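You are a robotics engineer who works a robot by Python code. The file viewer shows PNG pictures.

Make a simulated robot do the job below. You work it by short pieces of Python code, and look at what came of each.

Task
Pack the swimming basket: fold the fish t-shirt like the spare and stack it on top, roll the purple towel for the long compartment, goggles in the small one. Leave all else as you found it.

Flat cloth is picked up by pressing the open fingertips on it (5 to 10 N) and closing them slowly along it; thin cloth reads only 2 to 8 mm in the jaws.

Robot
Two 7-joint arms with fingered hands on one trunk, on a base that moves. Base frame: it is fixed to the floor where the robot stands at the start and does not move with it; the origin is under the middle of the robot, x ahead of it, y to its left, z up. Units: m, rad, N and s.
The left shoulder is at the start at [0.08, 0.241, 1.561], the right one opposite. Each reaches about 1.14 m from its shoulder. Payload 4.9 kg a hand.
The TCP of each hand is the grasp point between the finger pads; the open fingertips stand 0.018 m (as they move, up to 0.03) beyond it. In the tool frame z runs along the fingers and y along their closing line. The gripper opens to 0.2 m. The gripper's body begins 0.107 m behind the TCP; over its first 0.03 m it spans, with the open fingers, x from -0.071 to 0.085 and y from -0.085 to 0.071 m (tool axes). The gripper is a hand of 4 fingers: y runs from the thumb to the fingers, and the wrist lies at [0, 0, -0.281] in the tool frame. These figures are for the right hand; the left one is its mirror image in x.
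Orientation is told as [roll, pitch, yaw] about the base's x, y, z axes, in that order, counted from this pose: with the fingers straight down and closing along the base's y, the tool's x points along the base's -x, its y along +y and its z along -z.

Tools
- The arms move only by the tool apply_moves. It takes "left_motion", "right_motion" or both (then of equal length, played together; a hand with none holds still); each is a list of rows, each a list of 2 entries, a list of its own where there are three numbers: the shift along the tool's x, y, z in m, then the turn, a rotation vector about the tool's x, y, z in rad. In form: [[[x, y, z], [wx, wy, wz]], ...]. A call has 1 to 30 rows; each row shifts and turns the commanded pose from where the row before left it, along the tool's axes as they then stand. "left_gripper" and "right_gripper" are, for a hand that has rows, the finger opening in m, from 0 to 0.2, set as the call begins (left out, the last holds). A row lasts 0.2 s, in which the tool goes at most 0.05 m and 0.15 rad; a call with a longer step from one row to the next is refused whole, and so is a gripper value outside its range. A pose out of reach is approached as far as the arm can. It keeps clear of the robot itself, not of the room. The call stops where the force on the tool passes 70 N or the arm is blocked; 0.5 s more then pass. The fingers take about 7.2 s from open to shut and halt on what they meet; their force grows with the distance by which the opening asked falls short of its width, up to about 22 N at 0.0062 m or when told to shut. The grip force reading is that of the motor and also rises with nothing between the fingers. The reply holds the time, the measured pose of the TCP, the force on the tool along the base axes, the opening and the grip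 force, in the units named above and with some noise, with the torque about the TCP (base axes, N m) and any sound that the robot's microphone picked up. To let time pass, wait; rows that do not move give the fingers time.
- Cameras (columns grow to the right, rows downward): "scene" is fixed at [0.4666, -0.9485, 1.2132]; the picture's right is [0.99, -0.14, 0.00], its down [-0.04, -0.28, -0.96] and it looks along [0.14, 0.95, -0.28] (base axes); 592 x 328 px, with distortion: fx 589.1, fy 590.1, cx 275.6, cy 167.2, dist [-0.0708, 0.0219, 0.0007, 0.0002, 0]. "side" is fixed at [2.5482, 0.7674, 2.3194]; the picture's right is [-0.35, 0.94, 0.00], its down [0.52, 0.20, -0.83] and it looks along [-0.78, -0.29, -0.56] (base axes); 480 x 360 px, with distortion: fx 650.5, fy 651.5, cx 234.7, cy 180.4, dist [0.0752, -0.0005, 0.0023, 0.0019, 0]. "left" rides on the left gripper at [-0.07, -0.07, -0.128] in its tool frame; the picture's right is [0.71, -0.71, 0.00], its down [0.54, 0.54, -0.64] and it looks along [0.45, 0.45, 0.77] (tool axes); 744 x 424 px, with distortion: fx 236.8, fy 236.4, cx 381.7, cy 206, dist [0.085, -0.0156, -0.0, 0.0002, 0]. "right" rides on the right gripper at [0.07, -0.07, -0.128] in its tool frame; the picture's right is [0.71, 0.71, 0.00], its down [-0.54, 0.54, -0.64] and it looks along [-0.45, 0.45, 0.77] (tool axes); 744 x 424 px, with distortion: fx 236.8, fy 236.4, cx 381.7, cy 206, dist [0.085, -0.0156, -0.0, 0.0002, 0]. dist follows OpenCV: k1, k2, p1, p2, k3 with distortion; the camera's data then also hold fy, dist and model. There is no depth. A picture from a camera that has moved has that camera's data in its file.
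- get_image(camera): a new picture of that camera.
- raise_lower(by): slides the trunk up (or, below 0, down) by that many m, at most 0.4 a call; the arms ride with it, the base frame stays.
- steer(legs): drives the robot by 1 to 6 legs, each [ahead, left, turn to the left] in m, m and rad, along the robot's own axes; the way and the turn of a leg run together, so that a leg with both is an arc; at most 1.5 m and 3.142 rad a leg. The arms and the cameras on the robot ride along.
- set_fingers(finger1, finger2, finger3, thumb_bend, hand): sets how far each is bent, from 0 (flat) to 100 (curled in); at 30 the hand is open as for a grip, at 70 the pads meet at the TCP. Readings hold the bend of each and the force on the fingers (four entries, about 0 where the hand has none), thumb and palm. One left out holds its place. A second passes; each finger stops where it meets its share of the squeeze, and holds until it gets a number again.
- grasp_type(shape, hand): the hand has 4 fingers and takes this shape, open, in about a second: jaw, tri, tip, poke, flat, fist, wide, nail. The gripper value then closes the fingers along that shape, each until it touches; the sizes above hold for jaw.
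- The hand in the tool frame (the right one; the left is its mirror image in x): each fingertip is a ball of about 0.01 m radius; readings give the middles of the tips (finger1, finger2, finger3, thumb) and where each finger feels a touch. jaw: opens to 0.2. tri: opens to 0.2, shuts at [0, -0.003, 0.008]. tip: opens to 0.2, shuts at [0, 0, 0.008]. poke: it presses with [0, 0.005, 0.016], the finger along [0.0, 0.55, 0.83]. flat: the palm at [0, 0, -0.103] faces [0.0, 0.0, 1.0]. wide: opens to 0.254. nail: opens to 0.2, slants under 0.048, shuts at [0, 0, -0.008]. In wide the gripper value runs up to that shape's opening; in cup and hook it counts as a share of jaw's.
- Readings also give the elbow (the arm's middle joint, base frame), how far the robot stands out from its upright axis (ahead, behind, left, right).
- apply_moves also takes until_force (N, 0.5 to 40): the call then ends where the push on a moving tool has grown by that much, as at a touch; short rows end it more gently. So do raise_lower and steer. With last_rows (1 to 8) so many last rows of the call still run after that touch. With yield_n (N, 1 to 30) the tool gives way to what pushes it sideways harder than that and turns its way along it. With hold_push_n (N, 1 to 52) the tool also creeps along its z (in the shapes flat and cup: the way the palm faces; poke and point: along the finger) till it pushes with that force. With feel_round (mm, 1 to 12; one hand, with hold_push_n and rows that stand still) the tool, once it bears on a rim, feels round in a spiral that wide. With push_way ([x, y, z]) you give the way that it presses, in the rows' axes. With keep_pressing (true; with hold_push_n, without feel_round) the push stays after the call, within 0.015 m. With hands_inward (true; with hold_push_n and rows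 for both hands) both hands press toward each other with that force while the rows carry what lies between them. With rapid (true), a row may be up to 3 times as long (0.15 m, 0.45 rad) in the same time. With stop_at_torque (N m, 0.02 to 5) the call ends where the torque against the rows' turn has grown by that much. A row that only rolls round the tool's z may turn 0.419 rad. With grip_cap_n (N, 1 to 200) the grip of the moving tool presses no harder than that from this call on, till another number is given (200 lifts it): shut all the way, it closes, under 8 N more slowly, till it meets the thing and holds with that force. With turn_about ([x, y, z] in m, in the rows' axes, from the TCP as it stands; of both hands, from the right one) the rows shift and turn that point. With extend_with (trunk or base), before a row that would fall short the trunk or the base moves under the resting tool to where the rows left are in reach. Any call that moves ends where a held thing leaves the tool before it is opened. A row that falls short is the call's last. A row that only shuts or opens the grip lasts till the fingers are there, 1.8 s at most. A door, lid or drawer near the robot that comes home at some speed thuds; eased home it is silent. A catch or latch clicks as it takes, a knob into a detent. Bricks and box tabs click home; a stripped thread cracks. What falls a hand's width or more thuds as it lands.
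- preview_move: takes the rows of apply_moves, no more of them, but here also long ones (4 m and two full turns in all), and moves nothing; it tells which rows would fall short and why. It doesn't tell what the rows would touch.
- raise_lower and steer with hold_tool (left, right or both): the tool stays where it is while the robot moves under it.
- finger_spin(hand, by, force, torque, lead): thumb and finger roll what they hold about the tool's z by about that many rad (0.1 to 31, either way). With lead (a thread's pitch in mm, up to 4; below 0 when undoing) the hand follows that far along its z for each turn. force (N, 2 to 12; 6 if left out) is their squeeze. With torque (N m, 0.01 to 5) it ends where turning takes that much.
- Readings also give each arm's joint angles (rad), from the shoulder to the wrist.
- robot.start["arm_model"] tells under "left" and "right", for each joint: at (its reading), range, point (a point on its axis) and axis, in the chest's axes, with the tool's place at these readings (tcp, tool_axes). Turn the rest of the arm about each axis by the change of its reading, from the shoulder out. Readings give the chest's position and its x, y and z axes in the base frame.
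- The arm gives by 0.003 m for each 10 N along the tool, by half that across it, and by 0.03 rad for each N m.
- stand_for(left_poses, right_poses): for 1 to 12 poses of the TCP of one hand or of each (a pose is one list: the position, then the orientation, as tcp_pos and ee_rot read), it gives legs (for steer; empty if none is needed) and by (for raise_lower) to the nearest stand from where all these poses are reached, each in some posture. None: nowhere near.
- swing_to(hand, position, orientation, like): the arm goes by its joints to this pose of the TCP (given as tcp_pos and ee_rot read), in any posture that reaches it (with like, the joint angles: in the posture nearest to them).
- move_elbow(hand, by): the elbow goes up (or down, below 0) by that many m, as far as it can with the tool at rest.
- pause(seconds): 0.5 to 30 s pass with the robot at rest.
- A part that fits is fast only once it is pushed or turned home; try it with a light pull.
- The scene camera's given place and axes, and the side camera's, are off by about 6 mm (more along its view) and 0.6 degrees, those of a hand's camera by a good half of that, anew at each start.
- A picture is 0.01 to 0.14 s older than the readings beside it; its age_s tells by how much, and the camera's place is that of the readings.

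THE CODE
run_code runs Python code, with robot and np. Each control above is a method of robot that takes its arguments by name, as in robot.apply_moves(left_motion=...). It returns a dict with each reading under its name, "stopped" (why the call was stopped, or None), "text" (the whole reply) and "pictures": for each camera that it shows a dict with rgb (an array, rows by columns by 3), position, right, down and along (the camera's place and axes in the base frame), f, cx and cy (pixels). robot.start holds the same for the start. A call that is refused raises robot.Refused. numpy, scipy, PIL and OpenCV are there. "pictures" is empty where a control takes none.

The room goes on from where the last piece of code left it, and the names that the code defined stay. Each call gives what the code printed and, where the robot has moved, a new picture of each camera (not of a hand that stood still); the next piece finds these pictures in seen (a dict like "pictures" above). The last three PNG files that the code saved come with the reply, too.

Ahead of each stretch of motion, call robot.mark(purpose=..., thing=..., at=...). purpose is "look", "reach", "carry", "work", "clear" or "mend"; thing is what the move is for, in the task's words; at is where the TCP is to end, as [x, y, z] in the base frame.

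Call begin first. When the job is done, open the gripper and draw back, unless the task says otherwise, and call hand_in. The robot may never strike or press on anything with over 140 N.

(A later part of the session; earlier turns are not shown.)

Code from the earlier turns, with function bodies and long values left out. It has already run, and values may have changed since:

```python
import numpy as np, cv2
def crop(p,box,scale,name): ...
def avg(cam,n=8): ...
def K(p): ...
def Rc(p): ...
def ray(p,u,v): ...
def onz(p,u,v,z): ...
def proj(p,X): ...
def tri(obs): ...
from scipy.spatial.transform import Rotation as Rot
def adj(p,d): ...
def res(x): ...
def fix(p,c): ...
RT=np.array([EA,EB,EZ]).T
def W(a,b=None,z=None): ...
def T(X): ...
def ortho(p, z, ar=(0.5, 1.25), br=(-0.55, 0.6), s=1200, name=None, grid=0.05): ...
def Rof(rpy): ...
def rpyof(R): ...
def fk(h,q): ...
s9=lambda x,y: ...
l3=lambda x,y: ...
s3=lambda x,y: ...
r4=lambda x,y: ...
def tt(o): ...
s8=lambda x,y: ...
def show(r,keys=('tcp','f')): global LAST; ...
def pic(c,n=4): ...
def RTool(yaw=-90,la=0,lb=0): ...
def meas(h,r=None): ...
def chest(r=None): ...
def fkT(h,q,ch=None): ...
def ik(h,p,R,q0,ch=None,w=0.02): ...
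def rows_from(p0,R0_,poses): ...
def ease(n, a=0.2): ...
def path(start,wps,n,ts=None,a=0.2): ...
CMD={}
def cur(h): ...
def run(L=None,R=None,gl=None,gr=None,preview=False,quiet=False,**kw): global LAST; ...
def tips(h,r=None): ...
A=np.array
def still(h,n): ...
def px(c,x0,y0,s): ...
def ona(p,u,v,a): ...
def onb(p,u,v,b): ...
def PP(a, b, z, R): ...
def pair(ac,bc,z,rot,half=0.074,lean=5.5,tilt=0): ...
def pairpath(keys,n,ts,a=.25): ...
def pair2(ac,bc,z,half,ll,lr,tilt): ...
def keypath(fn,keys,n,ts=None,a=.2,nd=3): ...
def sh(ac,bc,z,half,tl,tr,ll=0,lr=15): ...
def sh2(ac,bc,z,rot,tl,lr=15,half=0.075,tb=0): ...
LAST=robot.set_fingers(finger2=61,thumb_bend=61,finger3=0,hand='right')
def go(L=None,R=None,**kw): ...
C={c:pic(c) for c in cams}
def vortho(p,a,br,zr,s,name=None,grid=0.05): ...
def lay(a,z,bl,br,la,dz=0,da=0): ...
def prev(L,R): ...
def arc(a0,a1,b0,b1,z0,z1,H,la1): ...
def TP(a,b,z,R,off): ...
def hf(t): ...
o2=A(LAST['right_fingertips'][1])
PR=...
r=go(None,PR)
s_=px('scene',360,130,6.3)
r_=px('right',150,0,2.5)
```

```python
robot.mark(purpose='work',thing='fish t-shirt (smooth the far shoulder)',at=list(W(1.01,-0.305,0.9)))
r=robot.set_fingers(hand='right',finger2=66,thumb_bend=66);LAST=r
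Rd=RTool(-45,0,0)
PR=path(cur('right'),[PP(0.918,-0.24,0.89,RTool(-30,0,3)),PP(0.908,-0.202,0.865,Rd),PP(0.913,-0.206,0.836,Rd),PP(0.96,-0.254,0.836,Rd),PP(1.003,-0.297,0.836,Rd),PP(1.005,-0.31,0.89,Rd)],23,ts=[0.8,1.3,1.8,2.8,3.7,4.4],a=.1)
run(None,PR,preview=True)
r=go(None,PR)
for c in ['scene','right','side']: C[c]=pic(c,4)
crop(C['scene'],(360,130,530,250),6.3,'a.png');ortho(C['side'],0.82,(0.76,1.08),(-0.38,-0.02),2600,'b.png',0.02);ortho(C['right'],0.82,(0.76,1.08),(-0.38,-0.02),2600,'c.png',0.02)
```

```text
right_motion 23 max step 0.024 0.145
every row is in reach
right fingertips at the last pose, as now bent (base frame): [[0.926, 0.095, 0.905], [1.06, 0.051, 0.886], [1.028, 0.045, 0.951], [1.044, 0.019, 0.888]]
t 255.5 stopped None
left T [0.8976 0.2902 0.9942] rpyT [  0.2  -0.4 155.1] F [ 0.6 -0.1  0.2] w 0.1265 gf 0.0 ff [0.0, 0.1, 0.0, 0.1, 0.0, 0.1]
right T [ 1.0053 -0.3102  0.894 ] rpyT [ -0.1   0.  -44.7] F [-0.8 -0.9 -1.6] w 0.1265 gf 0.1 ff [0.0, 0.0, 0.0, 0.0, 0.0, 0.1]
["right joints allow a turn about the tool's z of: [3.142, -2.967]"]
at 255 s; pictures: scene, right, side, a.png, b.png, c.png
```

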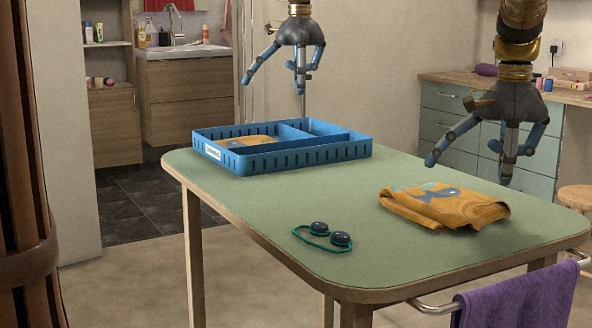

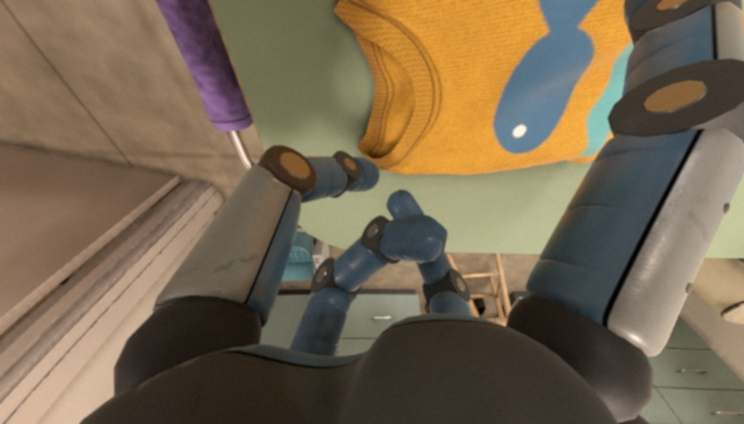

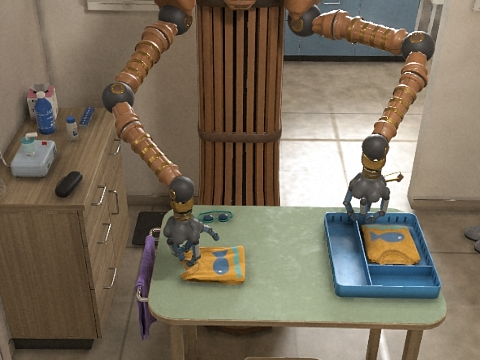

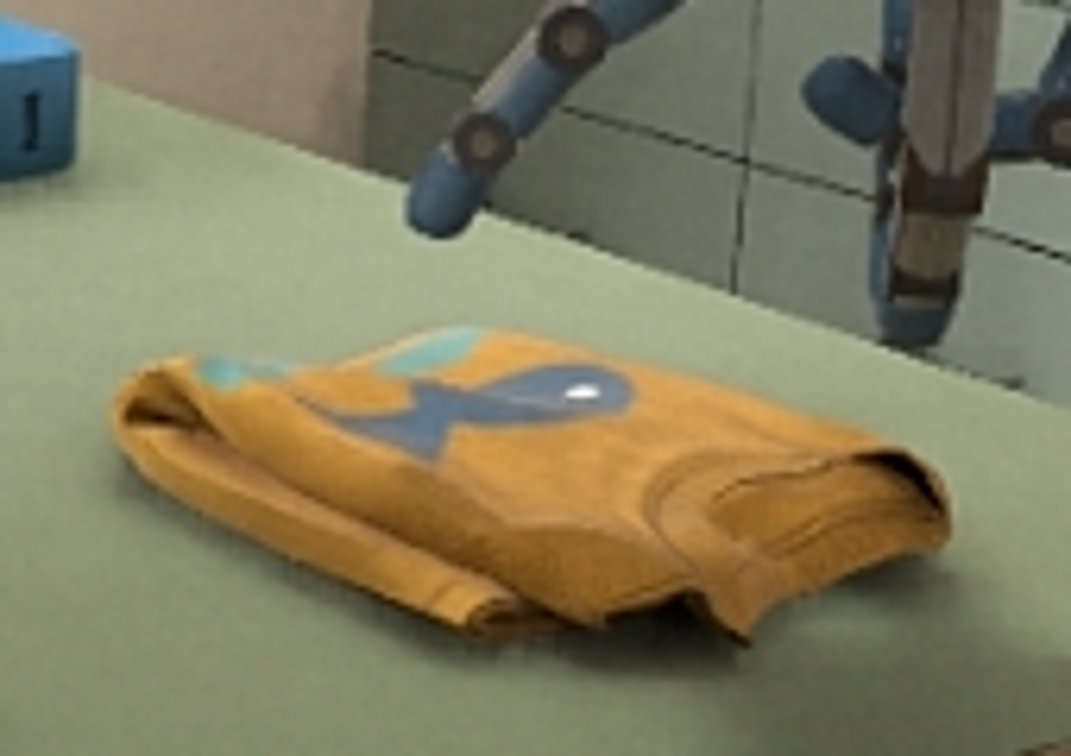

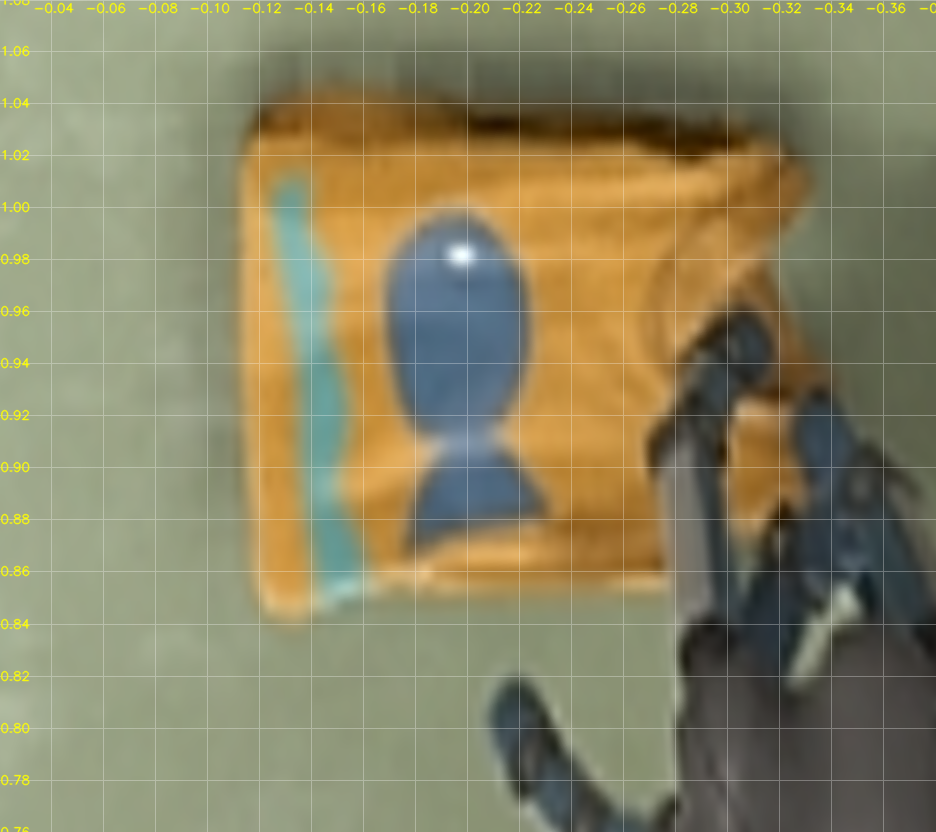

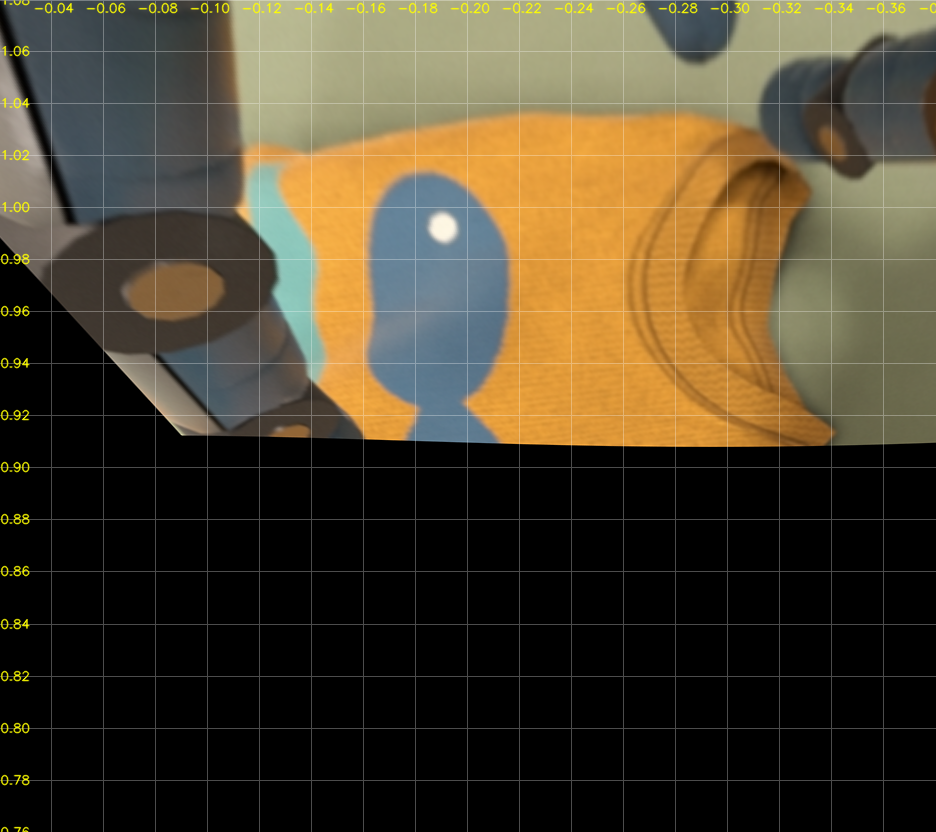

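```python
def test(pL,pR,n=14):
    L=path(cur('left'),[pL],n);R=path(cur('right'),[pR],n)
    t=robot.preview_move(left_motion=rows_from(*cur('left'),L),right_motion=rows_from(*cur('right'),R))['text']
    return [l[:230] for l in t.split('\n') if 'fingertips' not in l]
def Lpath(pL,yaws):
    pass
for sep,lean,yl,yr in [(0.14,5,-315,-45),(0.12,8,-315,-45),(0.105,8,-315,-45),(0.105,11,-315,-45),(0.12,6,-315,-10)]:
    c=0.80
    pL=PP(c+sep/2,-0.15,0.90,RTool(yl,lean));pR=PP(c-sep/2,-0.15,0.90,RTool(yr,-lean))
    print(sep,lean,yl,yr,test(pL,pR))
```

```text
0.14 5 -315 -45 ['every row is in reach']
0.12 8 -315 -45 ['every row is in reach']
0.105 8 -315 -45 ['every row is in reach']
0.105 11 -315 -45 ['every row is in reach']
0.12 6 -315 -10 ['every row is in reach']
at 255 s; pictures: scene, side
```

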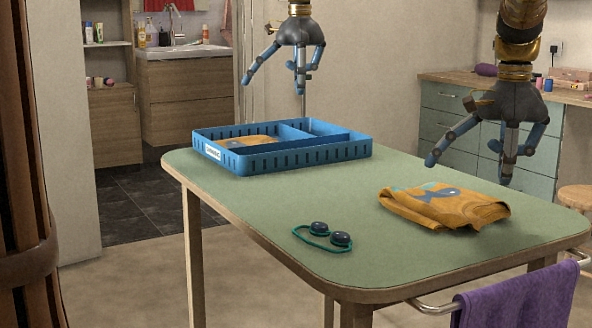

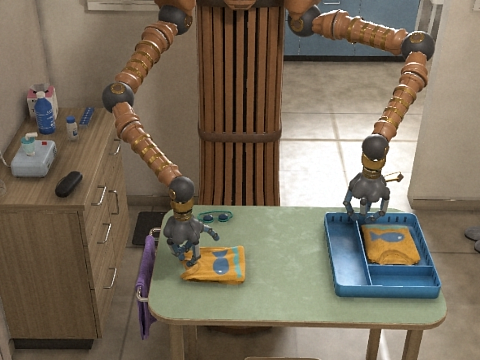

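```python
for sep,lean,yl,yr in [(0.03,0,-315,-45),(0.07,0,-315,-45),(0.10,0,-315,-45)]:
    c=0.80
    pL=PP(c+sep/2,-0.15,0.90,RTool(yl,lean));pR=PP(c-sep/2,-0.15,0.90,RTool(yr,-lean))
    print(sep,lean,yl,yr,test(pL,pR))
vortho(C['scene'],1.005,(-0.46,-0.16),(0.86,1.16),3000,'a.png',0.02)
vortho(C['side'],0.898,(0.12,0.46),(0.96,1.3),2800,'b.png',0.02)
```

```text
0.03 0 -315 -45 ['left hand would fall short: row 12 (row 12: the arm would meet the other arm; short by 0.03 m and 0.122 rad; another posture of the arm reaches the last pose; with extend_with the robot looks for a place from which the rows are in', 'right hand would fall short: row 12 (row 12: the arm would meet the other arm; short by 0.022 m and 0.0 rad; another posture of the arm reaches the last pose; with extend_with the robot looks for a place from which the rows are in']
0.07 0 -315 -45 ['left hand would fall short: row 12, 13, 14 (row 12: the arm would meet the other arm; short by 0.018 m and 0.07 rad; another posture of the arm reaches the last pose; with extend_with the robot looks for a place from which the row']
0.1 0 -315 -45 ['every row is in reach']
at 255 s; pictures: scene, side, a.png, b.png
```

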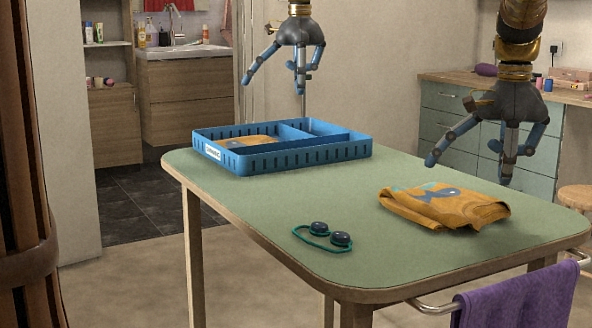

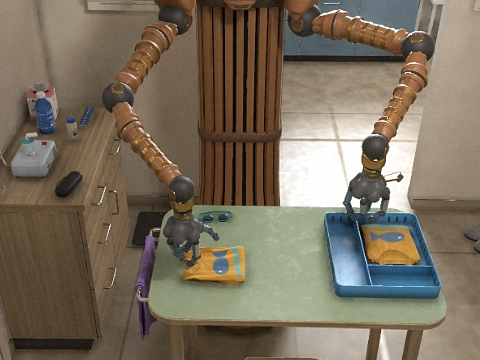

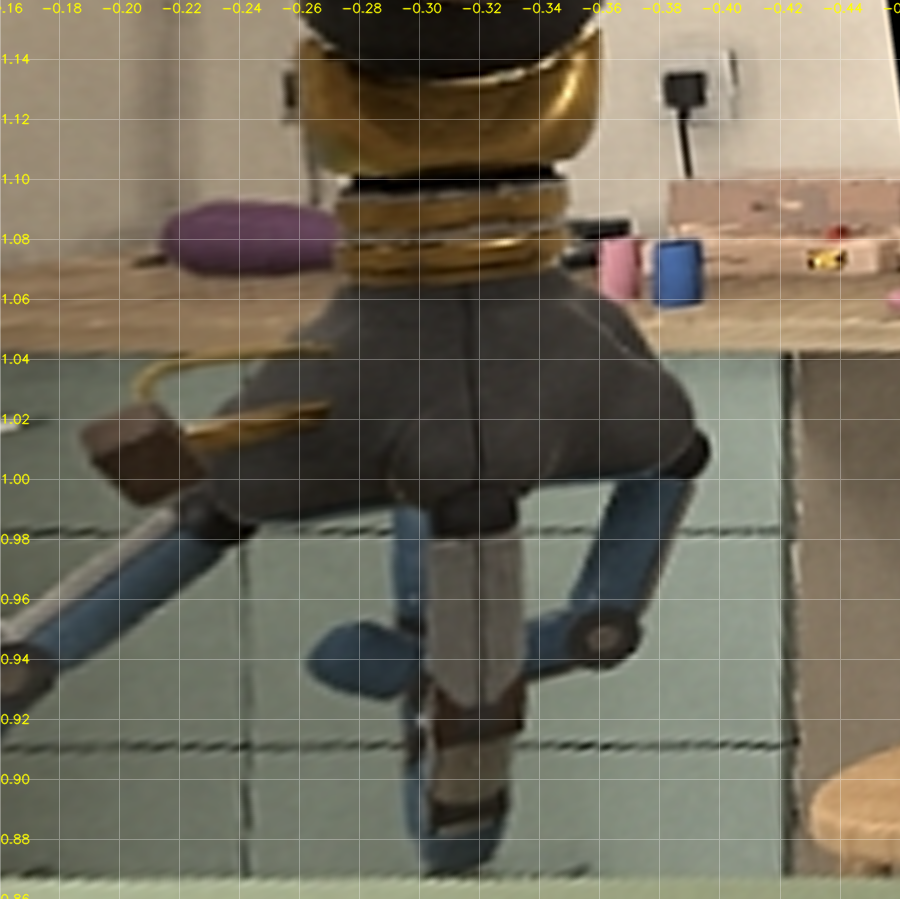

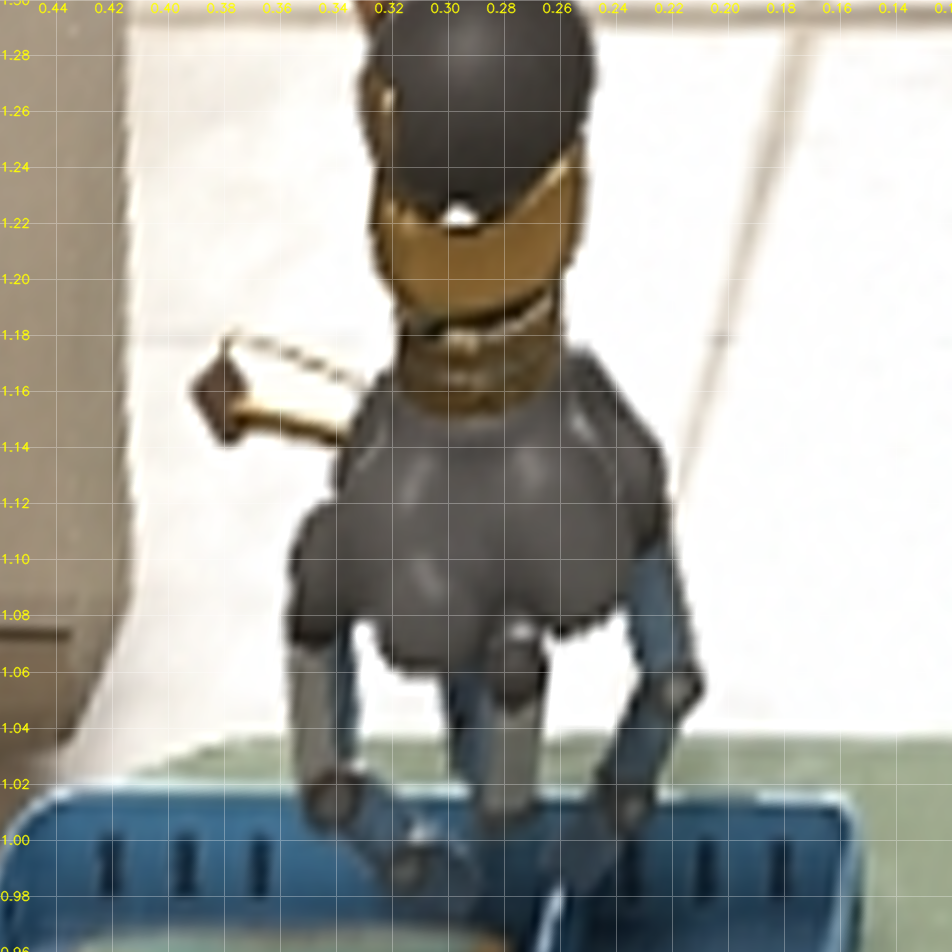

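```python
def CH(a,b,hd,z=1.467):
    Rz=Rot.from_euler('z',hd,degrees=True).as_matrix()
    return W(a,b,z),RT@Rz
def segd(P,Q):
    s=np.linspace(0,1,15)[:,None]
    X=np.vstack([P[i]+(P[i+1]-P[i])*s for i in range(len(P)-1)]);Y=np.vstack([Q[i]+(Q[i+1]-Q[i])*s for i in range(len(Q)-1)])
    return np.linalg.norm(X[:,None]-Y[None],axis=2).min()
def follow(h,poses,chs,q):
    for (p,R),ch in zip(poses,chs): q,e=ik(h,p,R,q,ch)
    return q,e
gL=PP(0.9915,-0.267,0.816,RTool(-325,7));gR=PP(0.8705,-0.262,0.816,RTool(-35,-7))
for hd,z in [(-25,1.467),(-35,1.467),(-30,1.40),(-40,1.42)]:
    n=10;chs=[CH(0.225,-0.143,hd*s,1.467+(z-1.467)*s) for s in np.linspace(.1,1,n)]
    qL,eL=follow('left',path(cur('left'),[gL],n,a=0.01),chs,LAST['left_joint angles'])
    qR,eR=follow('right',path(cur('right'),[gR],n,a=0.01),chs,LAST['right_joint angles'])
    a=fkT('left',qL,chs[-1])[2];b=fkT('right',qR,chs[-1])[2]
    print(hd,z,'L',qL.round(2),round(eL,3),'R',qR.round(2),round(eR,3),'elbows',a[3].round(2),b[3].round(2),'dist',segd(a[[0,3,5]],b[[0,3,5]]).round(3))
```

```text
-25 1.467 L [ 0.5   1.27 -2.03  1.11  1.57 -1.08 -2.98] 0.182 R [-0.01  1.19 -1.93  1.22  1.2  -1.06  0.01] 0.0 elbows [0.82 0.03 1.32] [ 0.58 -0.53  1.29] dist 0.151
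-35 1.467 L [ 0.76  1.29 -2.07  1.22  1.57 -1.06 -2.98] 0.046 R [-0.25  1.18 -1.87  1.03  1.27 -1.04 -0.14] 0.0 elbows [0.85 0.04 1.33] [ 0.54 -0.49  1.29] dist 0.168
-30 1.4 L [ 0.69  1.34 -1.97  1.26  1.58 -1.18 -2.98] 0.011 R [-0.08  1.27 -1.87  1.27  1.26 -1.13 -0.01] 0.0 elbows [0.84 0.06 1.28] [ 0.57 -0.54  1.26] dist 0.168
-40 1.42 L [ 0.91  1.4  -2.11  1.37  1.63 -1.06 -2.94] 0.0 R [-0.33  1.24 -1.84  1.05  1.3  -1.1  -0.16] 0.0 elbows [0.87 0.05 1.32] [ 0.53 -0.49  1.26] dist 0.176
at 255 s; pictures: none, as the robot has not moved
```

```python
def grip(ac,bc,z,rot,half=0.0605,lean=7,splay=35,tilt=0,stag=-0.0025):
    """rot=0: left far/right near, open end toward -b; rot=90: left at +b, open end toward +a. tilt>0: wrists lean back toward the fold"""
    Z=Rot.from_euler('z',rot,degrees=True).as_matrix();X=Rot.from_euler('x',-tilt,degrees=True).as_matrix()
    o=Z@A([half,stag,0])
    return PP(ac+o[0],bc+o[1],z,Z@X@RTool(splay,lean)),PP(ac-o[0],bc-o[1],z,Z@X@RTool(-splay,-lean))
gL,gR=grip(0.931,-0.2645,0.816,0)
for hd,z in [(-35,1.37),(-30,1.34),(-40,1.37)]:
    n=10;chs=[CH(0.225,-0.143,hd*s,1.467+(z-1.467)*s) for s in np.linspace(.1,1,n)]
    qL,eL=follow('left',path(cur('left'),[gL],n,a=0.01),chs,LAST['left_joint angles'])
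    qR,eR=follow('right',path(cur('right'),[gR],n,a=0.01),chs,LAST['right_joint angles'])
    def rep(tag,ch):
        a=fkT('left',qL,ch)[2];b=fkT('right',qR,ch)[2]
        print(tag,'L',qL.round(2),round(eL,3),'R',qR.round(2),round(eR,3),'elbows',a[3].round(2),b[3].round(2),'dist',segd(a[[0,3,5]],b[[0,3,5]]).round(3))
    rep((hd,z),chs[-1])
    for key,ch in [((0.931,-0.17,0.97,0),chs[-1]),((0.90,-0.14,1.06,15),chs[-1]),((0.85,0.0,1.06,45),chs[-1]),((0.78,0.2,1.06,70),CH(0.225,0.0,hd/2,z)),((0.70,0.405,1.06,90),CH(0.225,0.15,5,z)),((0.88,0.405,0.85,90),CH(0.225,0.15,5,z))]:
        l,r_=grip(*key);qL,eL=ik('left',*l,qL,ch);qR,eR=ik('right',*r_,qR,ch);rep('   %s'%(key,),ch)
```

```text
(-35, 1.37) L [ 0.81  1.44 -2.04  1.38  1.65 -1.13 -2.94] 0.0 R [-0.17  1.3  -1.84  1.24  1.3  -1.16 -0.06] 0.0 elbows [0.86 0.06 1.3 ] [ 0.55 -0.53  1.24] dist 0.174
   (0.931, -0.17, 0.97, 0) L [ 1.06  1.67 -1.93  1.66  1.76 -1.25 -2.96] 0.0 R [-0.29  1.48 -1.72  1.32  1.42 -1.34  0.06] 0.0 elbows [0.84 0.17 1.4 ] [ 0.58 -0.49  1.32] dist 0.169
   (0.9, -0.14, 1.06, 15) L [ 1.23  1.82 -1.84  1.85  1.87 -1.27 -2.71] 0.0 R [-0.24  1.58 -1.64  1.46  1.5  -1.42 -0.12] 0.0 elbows [0.8  0.23 1.47] [ 0.58 -0.51  1.37] dist 0.185
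   (0.85, 0.0, 1.06, 45) L [ 1.65  1.91 -1.87  2.1   1.86 -1.13 -2.4 ] 0.0 R [-0.41  1.57 -1.62  1.41  1.53 -1.41 -0.54] 0.0 elbows [0.67 0.36 1.51] [ 0.59 -0.44  1.37] dist 0.191
   (0.78, 0.2, 1.06, 70) L [ 1.47  1.93 -1.87  2.23  1.82 -1.06 -1.95] 0.0 R [-0.12  1.57 -1.62  1.68  1.53 -1.4  -0.69] 0.0 elbows [0.57 0.58 1.52] [ 0.67 -0.3   1.37] dist 0.191
   (0.7, 0.405, 1.06, 90) L [ 1.16  1.93 -1.85  2.27  1.77 -1.03 -1.62] 0.0 R [ 0.21  1.58 -1.63  1.97  1.52 -1.39 -0.68] 0.0 elbows [0.45 0.78 1.52] [ 0.77 -0.1   1.37] dist 0.191
   (0.88, 0.405, 0.85, 90) L [ 0.79  1.54 -2.08  1.61  1.63 -0.98 -1.84] 0.0 R [ 0.14  1.33 -1.81  1.36  1.41 -1.18 -1.18] 0.0 elbows [0.59 0.72 1.34] [ 0.75 -0.07  1.26] dist 0.191
(-30, 1.34) L [ 0.7   1.46 -1.99  1.35  1.68 -1.19 -2.95] 0.0 R [-0.05  1.35 -1.84  1.36  1.3  -1.2   0.02] 0.0 elbows [0.85 0.07 1.28] [ 0.57 -0.56  1.23] dist 0.172
   (0.931, -0.17, 0.97, 0) L [ 0.95  1.68 -1.88  1.62  1.79 -1.31 -2.97] 0.0 R [-0.17  1.52 -1.7   1.41  1.43 -1.38  0.12] 0.0 elbows [0.83 0.17 1.38] [ 0.6  -0.51  1.31] dist 0.167
   (0.9, -0.14, 1.06, 15) L [ 1.11  1.82 -1.79  1.8   1.9  -1.33 -2.71] 0.0 R [-0.14  1.62 -1.61  1.53  1.53 -1.46 -0.07] 0.0 elbows [0.79 0.23 1.44] [ 0.6  -0.52  1.36] dist 0.184
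   (0.85, 0.0, 1.06, 45) L [ 1.54  1.91 -1.8   2.07  1.9  -1.2  -2.39] 0.0 R [-0.31  1.6  -1.59  1.47  1.55 -1.44 -0.48] 0.0 elbows [0.67 0.37 1.48] [ 0.61 -0.45  1.35] dist 0.191
   (0.78, 0.2, 1.06, 70) L [ 1.43  1.95 -1.8   2.21  1.88 -1.11 -1.97] 0.0 R [-0.07  1.6  -1.59  1.71  1.56 -1.44 -0.66] 0.0 elbows [0.56 0.58 1.5 ] [ 0.68 -0.3   1.35] dist 0.191
   (0.7, 0.405, 1.06, 90) L [ 1.18  1.97 -1.79  2.28  1.84 -1.06 -1.65] 0.0 R [ 0.21  1.6  -1.58  1.97  1.56 -1.43 -0.68] 0.0 elbows [0.44 0.78 1.51] [ 0.77 -0.1   1.35] dist 0.191
   (0.88, 0.405, 0.85, 90) L [ 0.81  1.59 -2.06  1.65  1.66 -1.01 -1.83] 0.0 R [ 0.15  1.36 -1.78  1.4   1.42 -1.22 -1.17] 0.0 elbows [0.59 0.72 1.33] [ 0.76 -0.07  1.24] dist 0.191
(-40, 1.37) L [ 0.94  1.46 -2.07  1.45  1.65 -1.11 -2.91] 0.0 R [-0.29  1.3  -1.82  1.15  1.32 -1.16 -0.13] 0.0 elbows [0.87 0.06 1.3 ] [ 0.53 -0.51  1.24] dist 0.177
   (0.931, -0.17, 0.97, 0) L [ 1.19  1.69 -1.95  1.72  1.77 -1.22 -2.95] 0.0 R [-0.39  1.48 -1.71  1.24  1.43 -1.34  0.  ] 0.0 elbows [0.85 0.17 1.41] [ 0.56 -0.47  1.32] dist 0.17
   (0.9, -0.14, 1.06, 15) L [ 1.36  1.84 -1.86  1.9   1.88 -1.24 -2.71] 0.0 R [-0.34  1.58 -1.64  1.39  1.51 -1.42 -0.18] 0.0 elbows [0.8  0.23 1.48] [ 0.56 -0.49  1.37] dist 0.185
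   (0.85, 0.0, 1.06, 45) L [ 1.78  1.94 -1.89  2.13  1.87 -1.11 -2.43] 0.0 R [-0.5   1.56 -1.62  1.34  1.53 -1.41 -0.6 ] 0.0 elbows [0.67 0.35 1.52] [ 0.57 -0.42  1.37] dist 0.191
   (0.78, 0.2, 1.06, 70) L [ 1.53  1.96 -1.88  2.25  1.82 -1.03 -1.97] 0.0 R [-0.17  1.57 -1.62  1.64  1.54 -1.4  -0.72] 0.0 elbows [0.57 0.57 1.53] [ 0.66 -0.29  1.37] dist 0.191
   (0.7, 0.405, 1.06, 90) L [ 1.15  1.94 -1.86  2.27  1.78 -1.02 -1.62] 0.0 R [ 0.21  1.58 -1.63  1.97  1.52 -1.39 -0.68] 0.0 elbows [0.45 0.78 1.52] [ 0.77 -0.1   1.37] dist 0.191
   (0.88, 0.405, 0.85, 90) L [ 0.79  1.55 -2.09  1.61  1.64 -0.97 -1.84] 0.0 R [ 0.14  1.33 -1.81  1.36  1.41 -1.18 -1.18] 0.0 elbows [0.59 0.71 1.34] [ 0.75 -0.07  1.26] dist 0.191
at 255 s; pictures: none, as the robot has not moved
```

```python
robot.mark(purpose='reach',thing='folded fish t-shirt (open-end corners)',at=list(W(0.8705,-0.262,0.905)))
LAST=robot.set_fingers(hand='right',finger2=59,thumb_bend=59,finger1=0)
LAST=robot.set_fingers(hand='left',finger2=59,thumb_bend=59)
PR=path(cur('right'),[PP(0.865,-0.265,0.90,RTool(-35,-7))],11)
PL=path(cur('left'),[PP(0.83,0.33,0.96,RTool(-280,5,4))],11)
run(PL,PR,preview=True)
r=go(PL,PR)
r=robot.steer(legs=[[0,0,-np.radians(35)]],hold_tool='right');CMD.clear();show(r)
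print(r['robot x, y, heading'],T(A(list(r['robot x, y, heading'][:2])+[0])),r['left_joint angles'],r['right_joint angles'],T(r['right_elbow']))
for c in ['scene','right','side','left']: C[c]=pic(c,4)
crop(C['scene'],(360,130,530,250),6.3,'a.png');ortho(C['left'],0.82,(0.80,1.08),(-0.38,-0.06),2800,'b.png',0.02);ortho(C['right'],0.815,(0.80,1.08),(-0.38,-0.06),2800,'c.png',0.02)
```

```text
left_motion 11 max step 0.01 0.149
right_motion 11 max step 0.017 0.024
every row is in reach
left fingertips at the last pose, as now bent (base frame): [[0.653, 0.722, 0.962], [0.638, 0.576, 0.958], [0.674, 0.614, 1.019], [0.709, 0.588, 0.955]]
right fingertips at the last pose, as now bent (base frame): [[0.769, 0.068, 0.901], [0.915, 0.066, 0.899], [0.873, 0.035, 0.958], [0.895, -0.005, 0.894]]
t 260.4 stopped None
left T [0.8284 0.3306 0.964 ] rpyT [ 4.3  4.8 80.5] F [ 0.7 -3.2  0. ] w 0.1315 gf 0.0 ff [0.1, 0.0, 0.1, 0.0, 0.0, 0.1]
right T [ 0.8643 -0.2656  0.9039] rpyT [  4.   -5.5 -35.2] F [-0.  -1.4  0.5] w 0.1303 gf 0.0 ff [0.0, 0.1, 0.0, 0.1, 0.0, 0.0]
["left joints allow a turn about the tool's z of: [0.0, -5.934]", "right joints allow a turn about the tool's z of: [3.491, -3.491]"]
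t 268.3 stopped None
left T [ 0.9919 -0.1016  0.9642] rpyT [ 4.3  4.8 46. ] F [ 0.6 -1.4 -0.2] w 0.1315 gf 0.2 ff [0.0, 0.0, 0.0, 0.0, 0.0, 0.0]
right T [ 0.8657 -0.2615  0.904 ] rpyT [  4.1  -5.7 -34.6] F [ 0.4 -1.6  0.4] w 0.1303 gf 0.0 ff [0.0, 0.0, 0.0, 0.0, 0.0, 0.1]
[0.2538, -0.0716, -0.276] [ 0.2167 -0.1503  0.    ] [1.155, 1.564, -2.063, 1.651, 1.63, -1.124, -2.847] [-0.166, 1.283, -1.834, 1.25, 1.262, -1.155, -0.047] [ 0.5481 -0.5367  1.329 ]
at 268 s; pictures: scene, right, left, side, a.png, b.png, c.png
```

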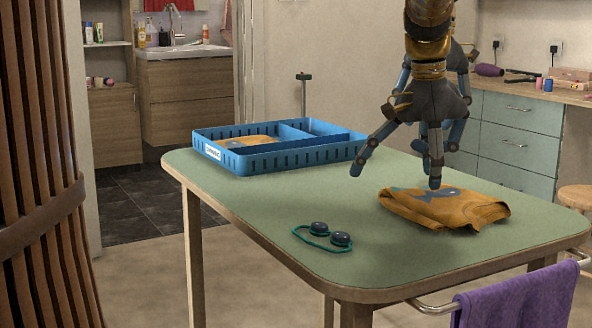

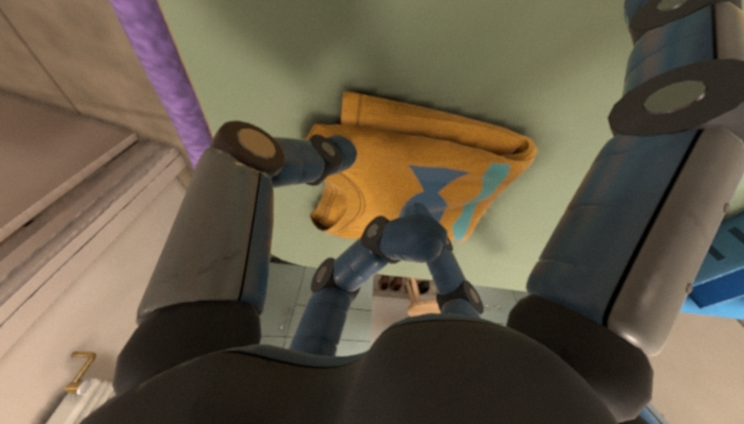

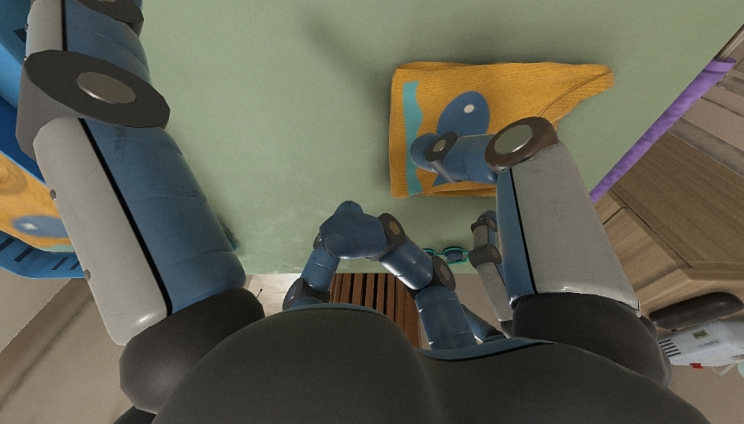

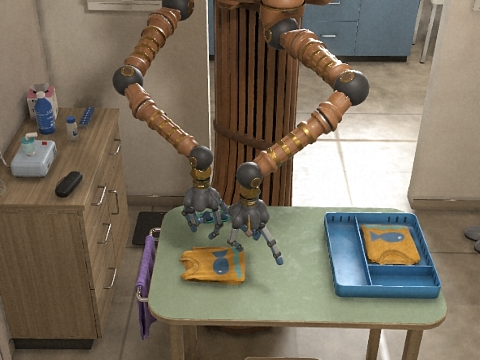

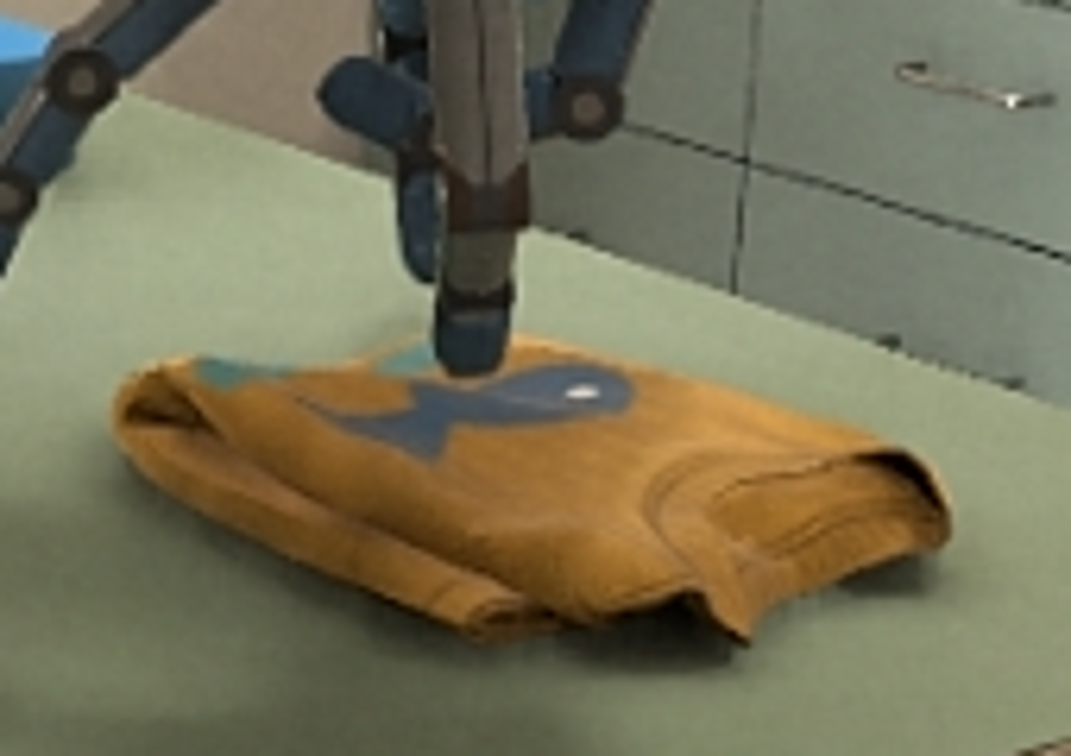

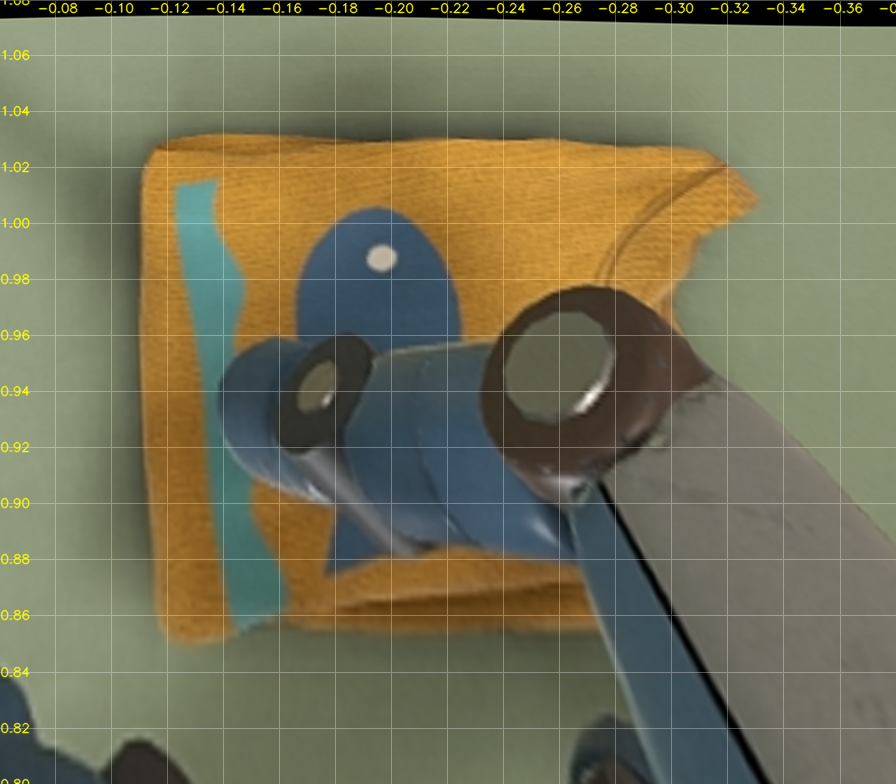

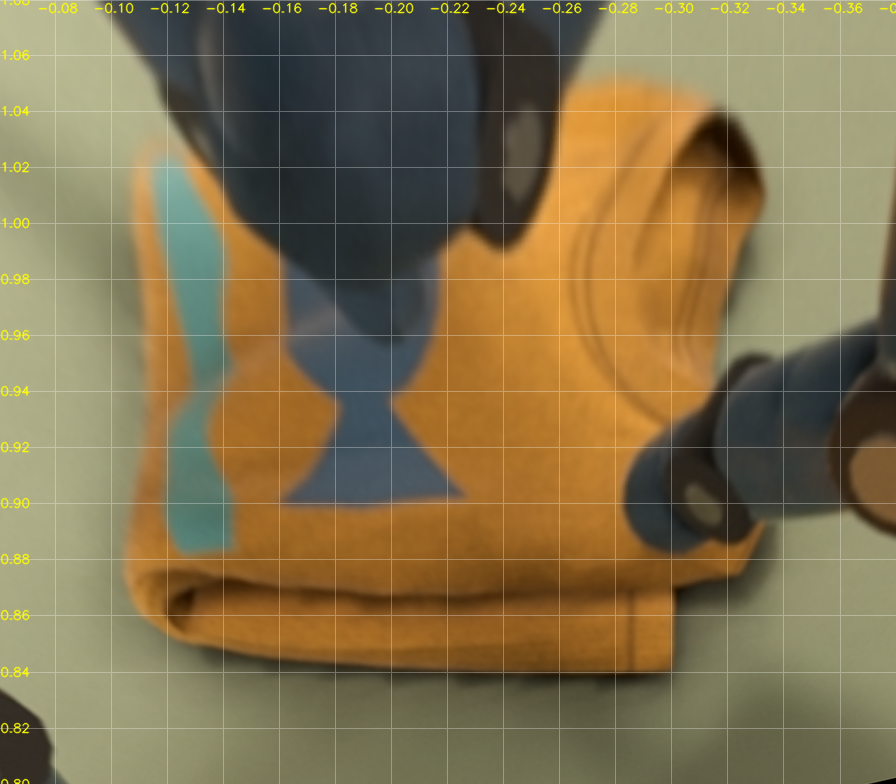

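```python
RLg=RTool(42,7);RRg=RTool(-35,-7)
PL=path(cur('left'),[PP(0.995,-0.25,0.90,RLg),PP(0.990,-0.268,0.86,RLg),PP(0.989,-0.268,0.8155,RLg)],14,ts=[1.2,1.7,2.8])
PR=path(cur('right'),[PP(0.868,-0.262,0.88,RRg),PP(0.8705,-0.2615,0.85,RRg),PP(0.8705,-0.2615,0.8135,RRg)],14,ts=[1.2,1.7,2.8])
run(PL,PR,preview=True)
```

```text
left_motion 14 max step 0.036 0.014
right_motion 14 max step 0.017 0.002
every row is in reach
left fingertips at the last pose, as now bent (base frame): [[1.092, 0.193, 0.82], [0.99, 0.087, 0.817], [1.042, 0.094, 0.877], [1.055, 0.051, 0.812]]
right fingertips at the last pose, as now bent (base frame): [[0.772, 0.074, 0.818], [0.918, 0.071, 0.816], [0.876, 0.04, 0.876], [0.898, 0.0, 0.811]]
at 268 s; pictures: scene, side
```

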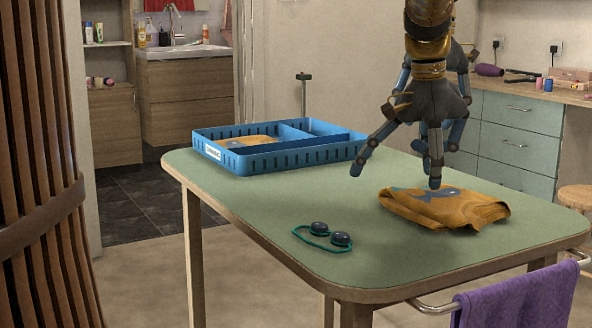

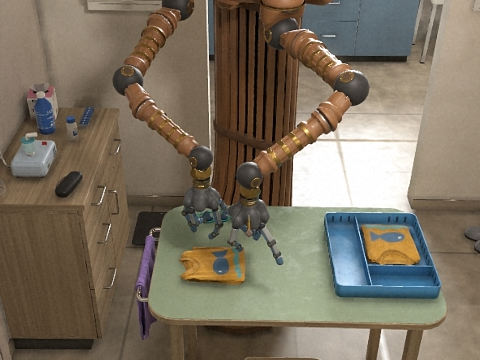

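```python
robot.mark(purpose='reach',thing='folded fish t-shirt (open-end corners)',at=list(W(0.989,-0.268,0.824)))
r=go(PL,PR);print(tips('left')[[0,1,3]],tips('right')[[0,1,3]])
for c in ['scene','right','left']: C[c]=pic(c,3)
crop(C['scene'],(360,130,530,250),6.3,'a.png');crop(C['left'],(200,0,600,300),2.8,'b.png');crop(C['right'],(200,0,600,300),2.8,'c.png')
```

```text
t 271.5 stopped None
left T [ 0.9905 -0.2685  0.8268] rpyT [ 4.1  5.3 42.2] F [-1.  -3.  10.9] w 0.1307 gf 0.1 ff [0.0, 0.1, 0.0, 0.0, 0.0, 0.0]
right T [ 0.8696 -0.2604  0.8245] rpyT [  4.3  -5.6 -35.2] F [ 0.6 -1.1  8.4] w 0.1303 gf 0.1 ff [0.0, 0.1, 0.0, 0.0, 0.1, 0.0]
["left joints allow a turn about the tool's z of: [0.0, -5.934]", "right joints allow a turn about the tool's z of: [3.316, -2.793]"]
[[ 1.0962 -0.1736  0.8241]
 [ 0.9644 -0.2419  0.8217]
 [ 1.0134 -0.2944  0.8176]] [[ 0.7553 -0.1796  0.8207]
 [ 0.8914 -0.2299  0.8206]
 [ 0.8502 -0.2902  0.8134]]
at 272 s; pictures: scene, right, left, side, a.png, b.png, c.png
```

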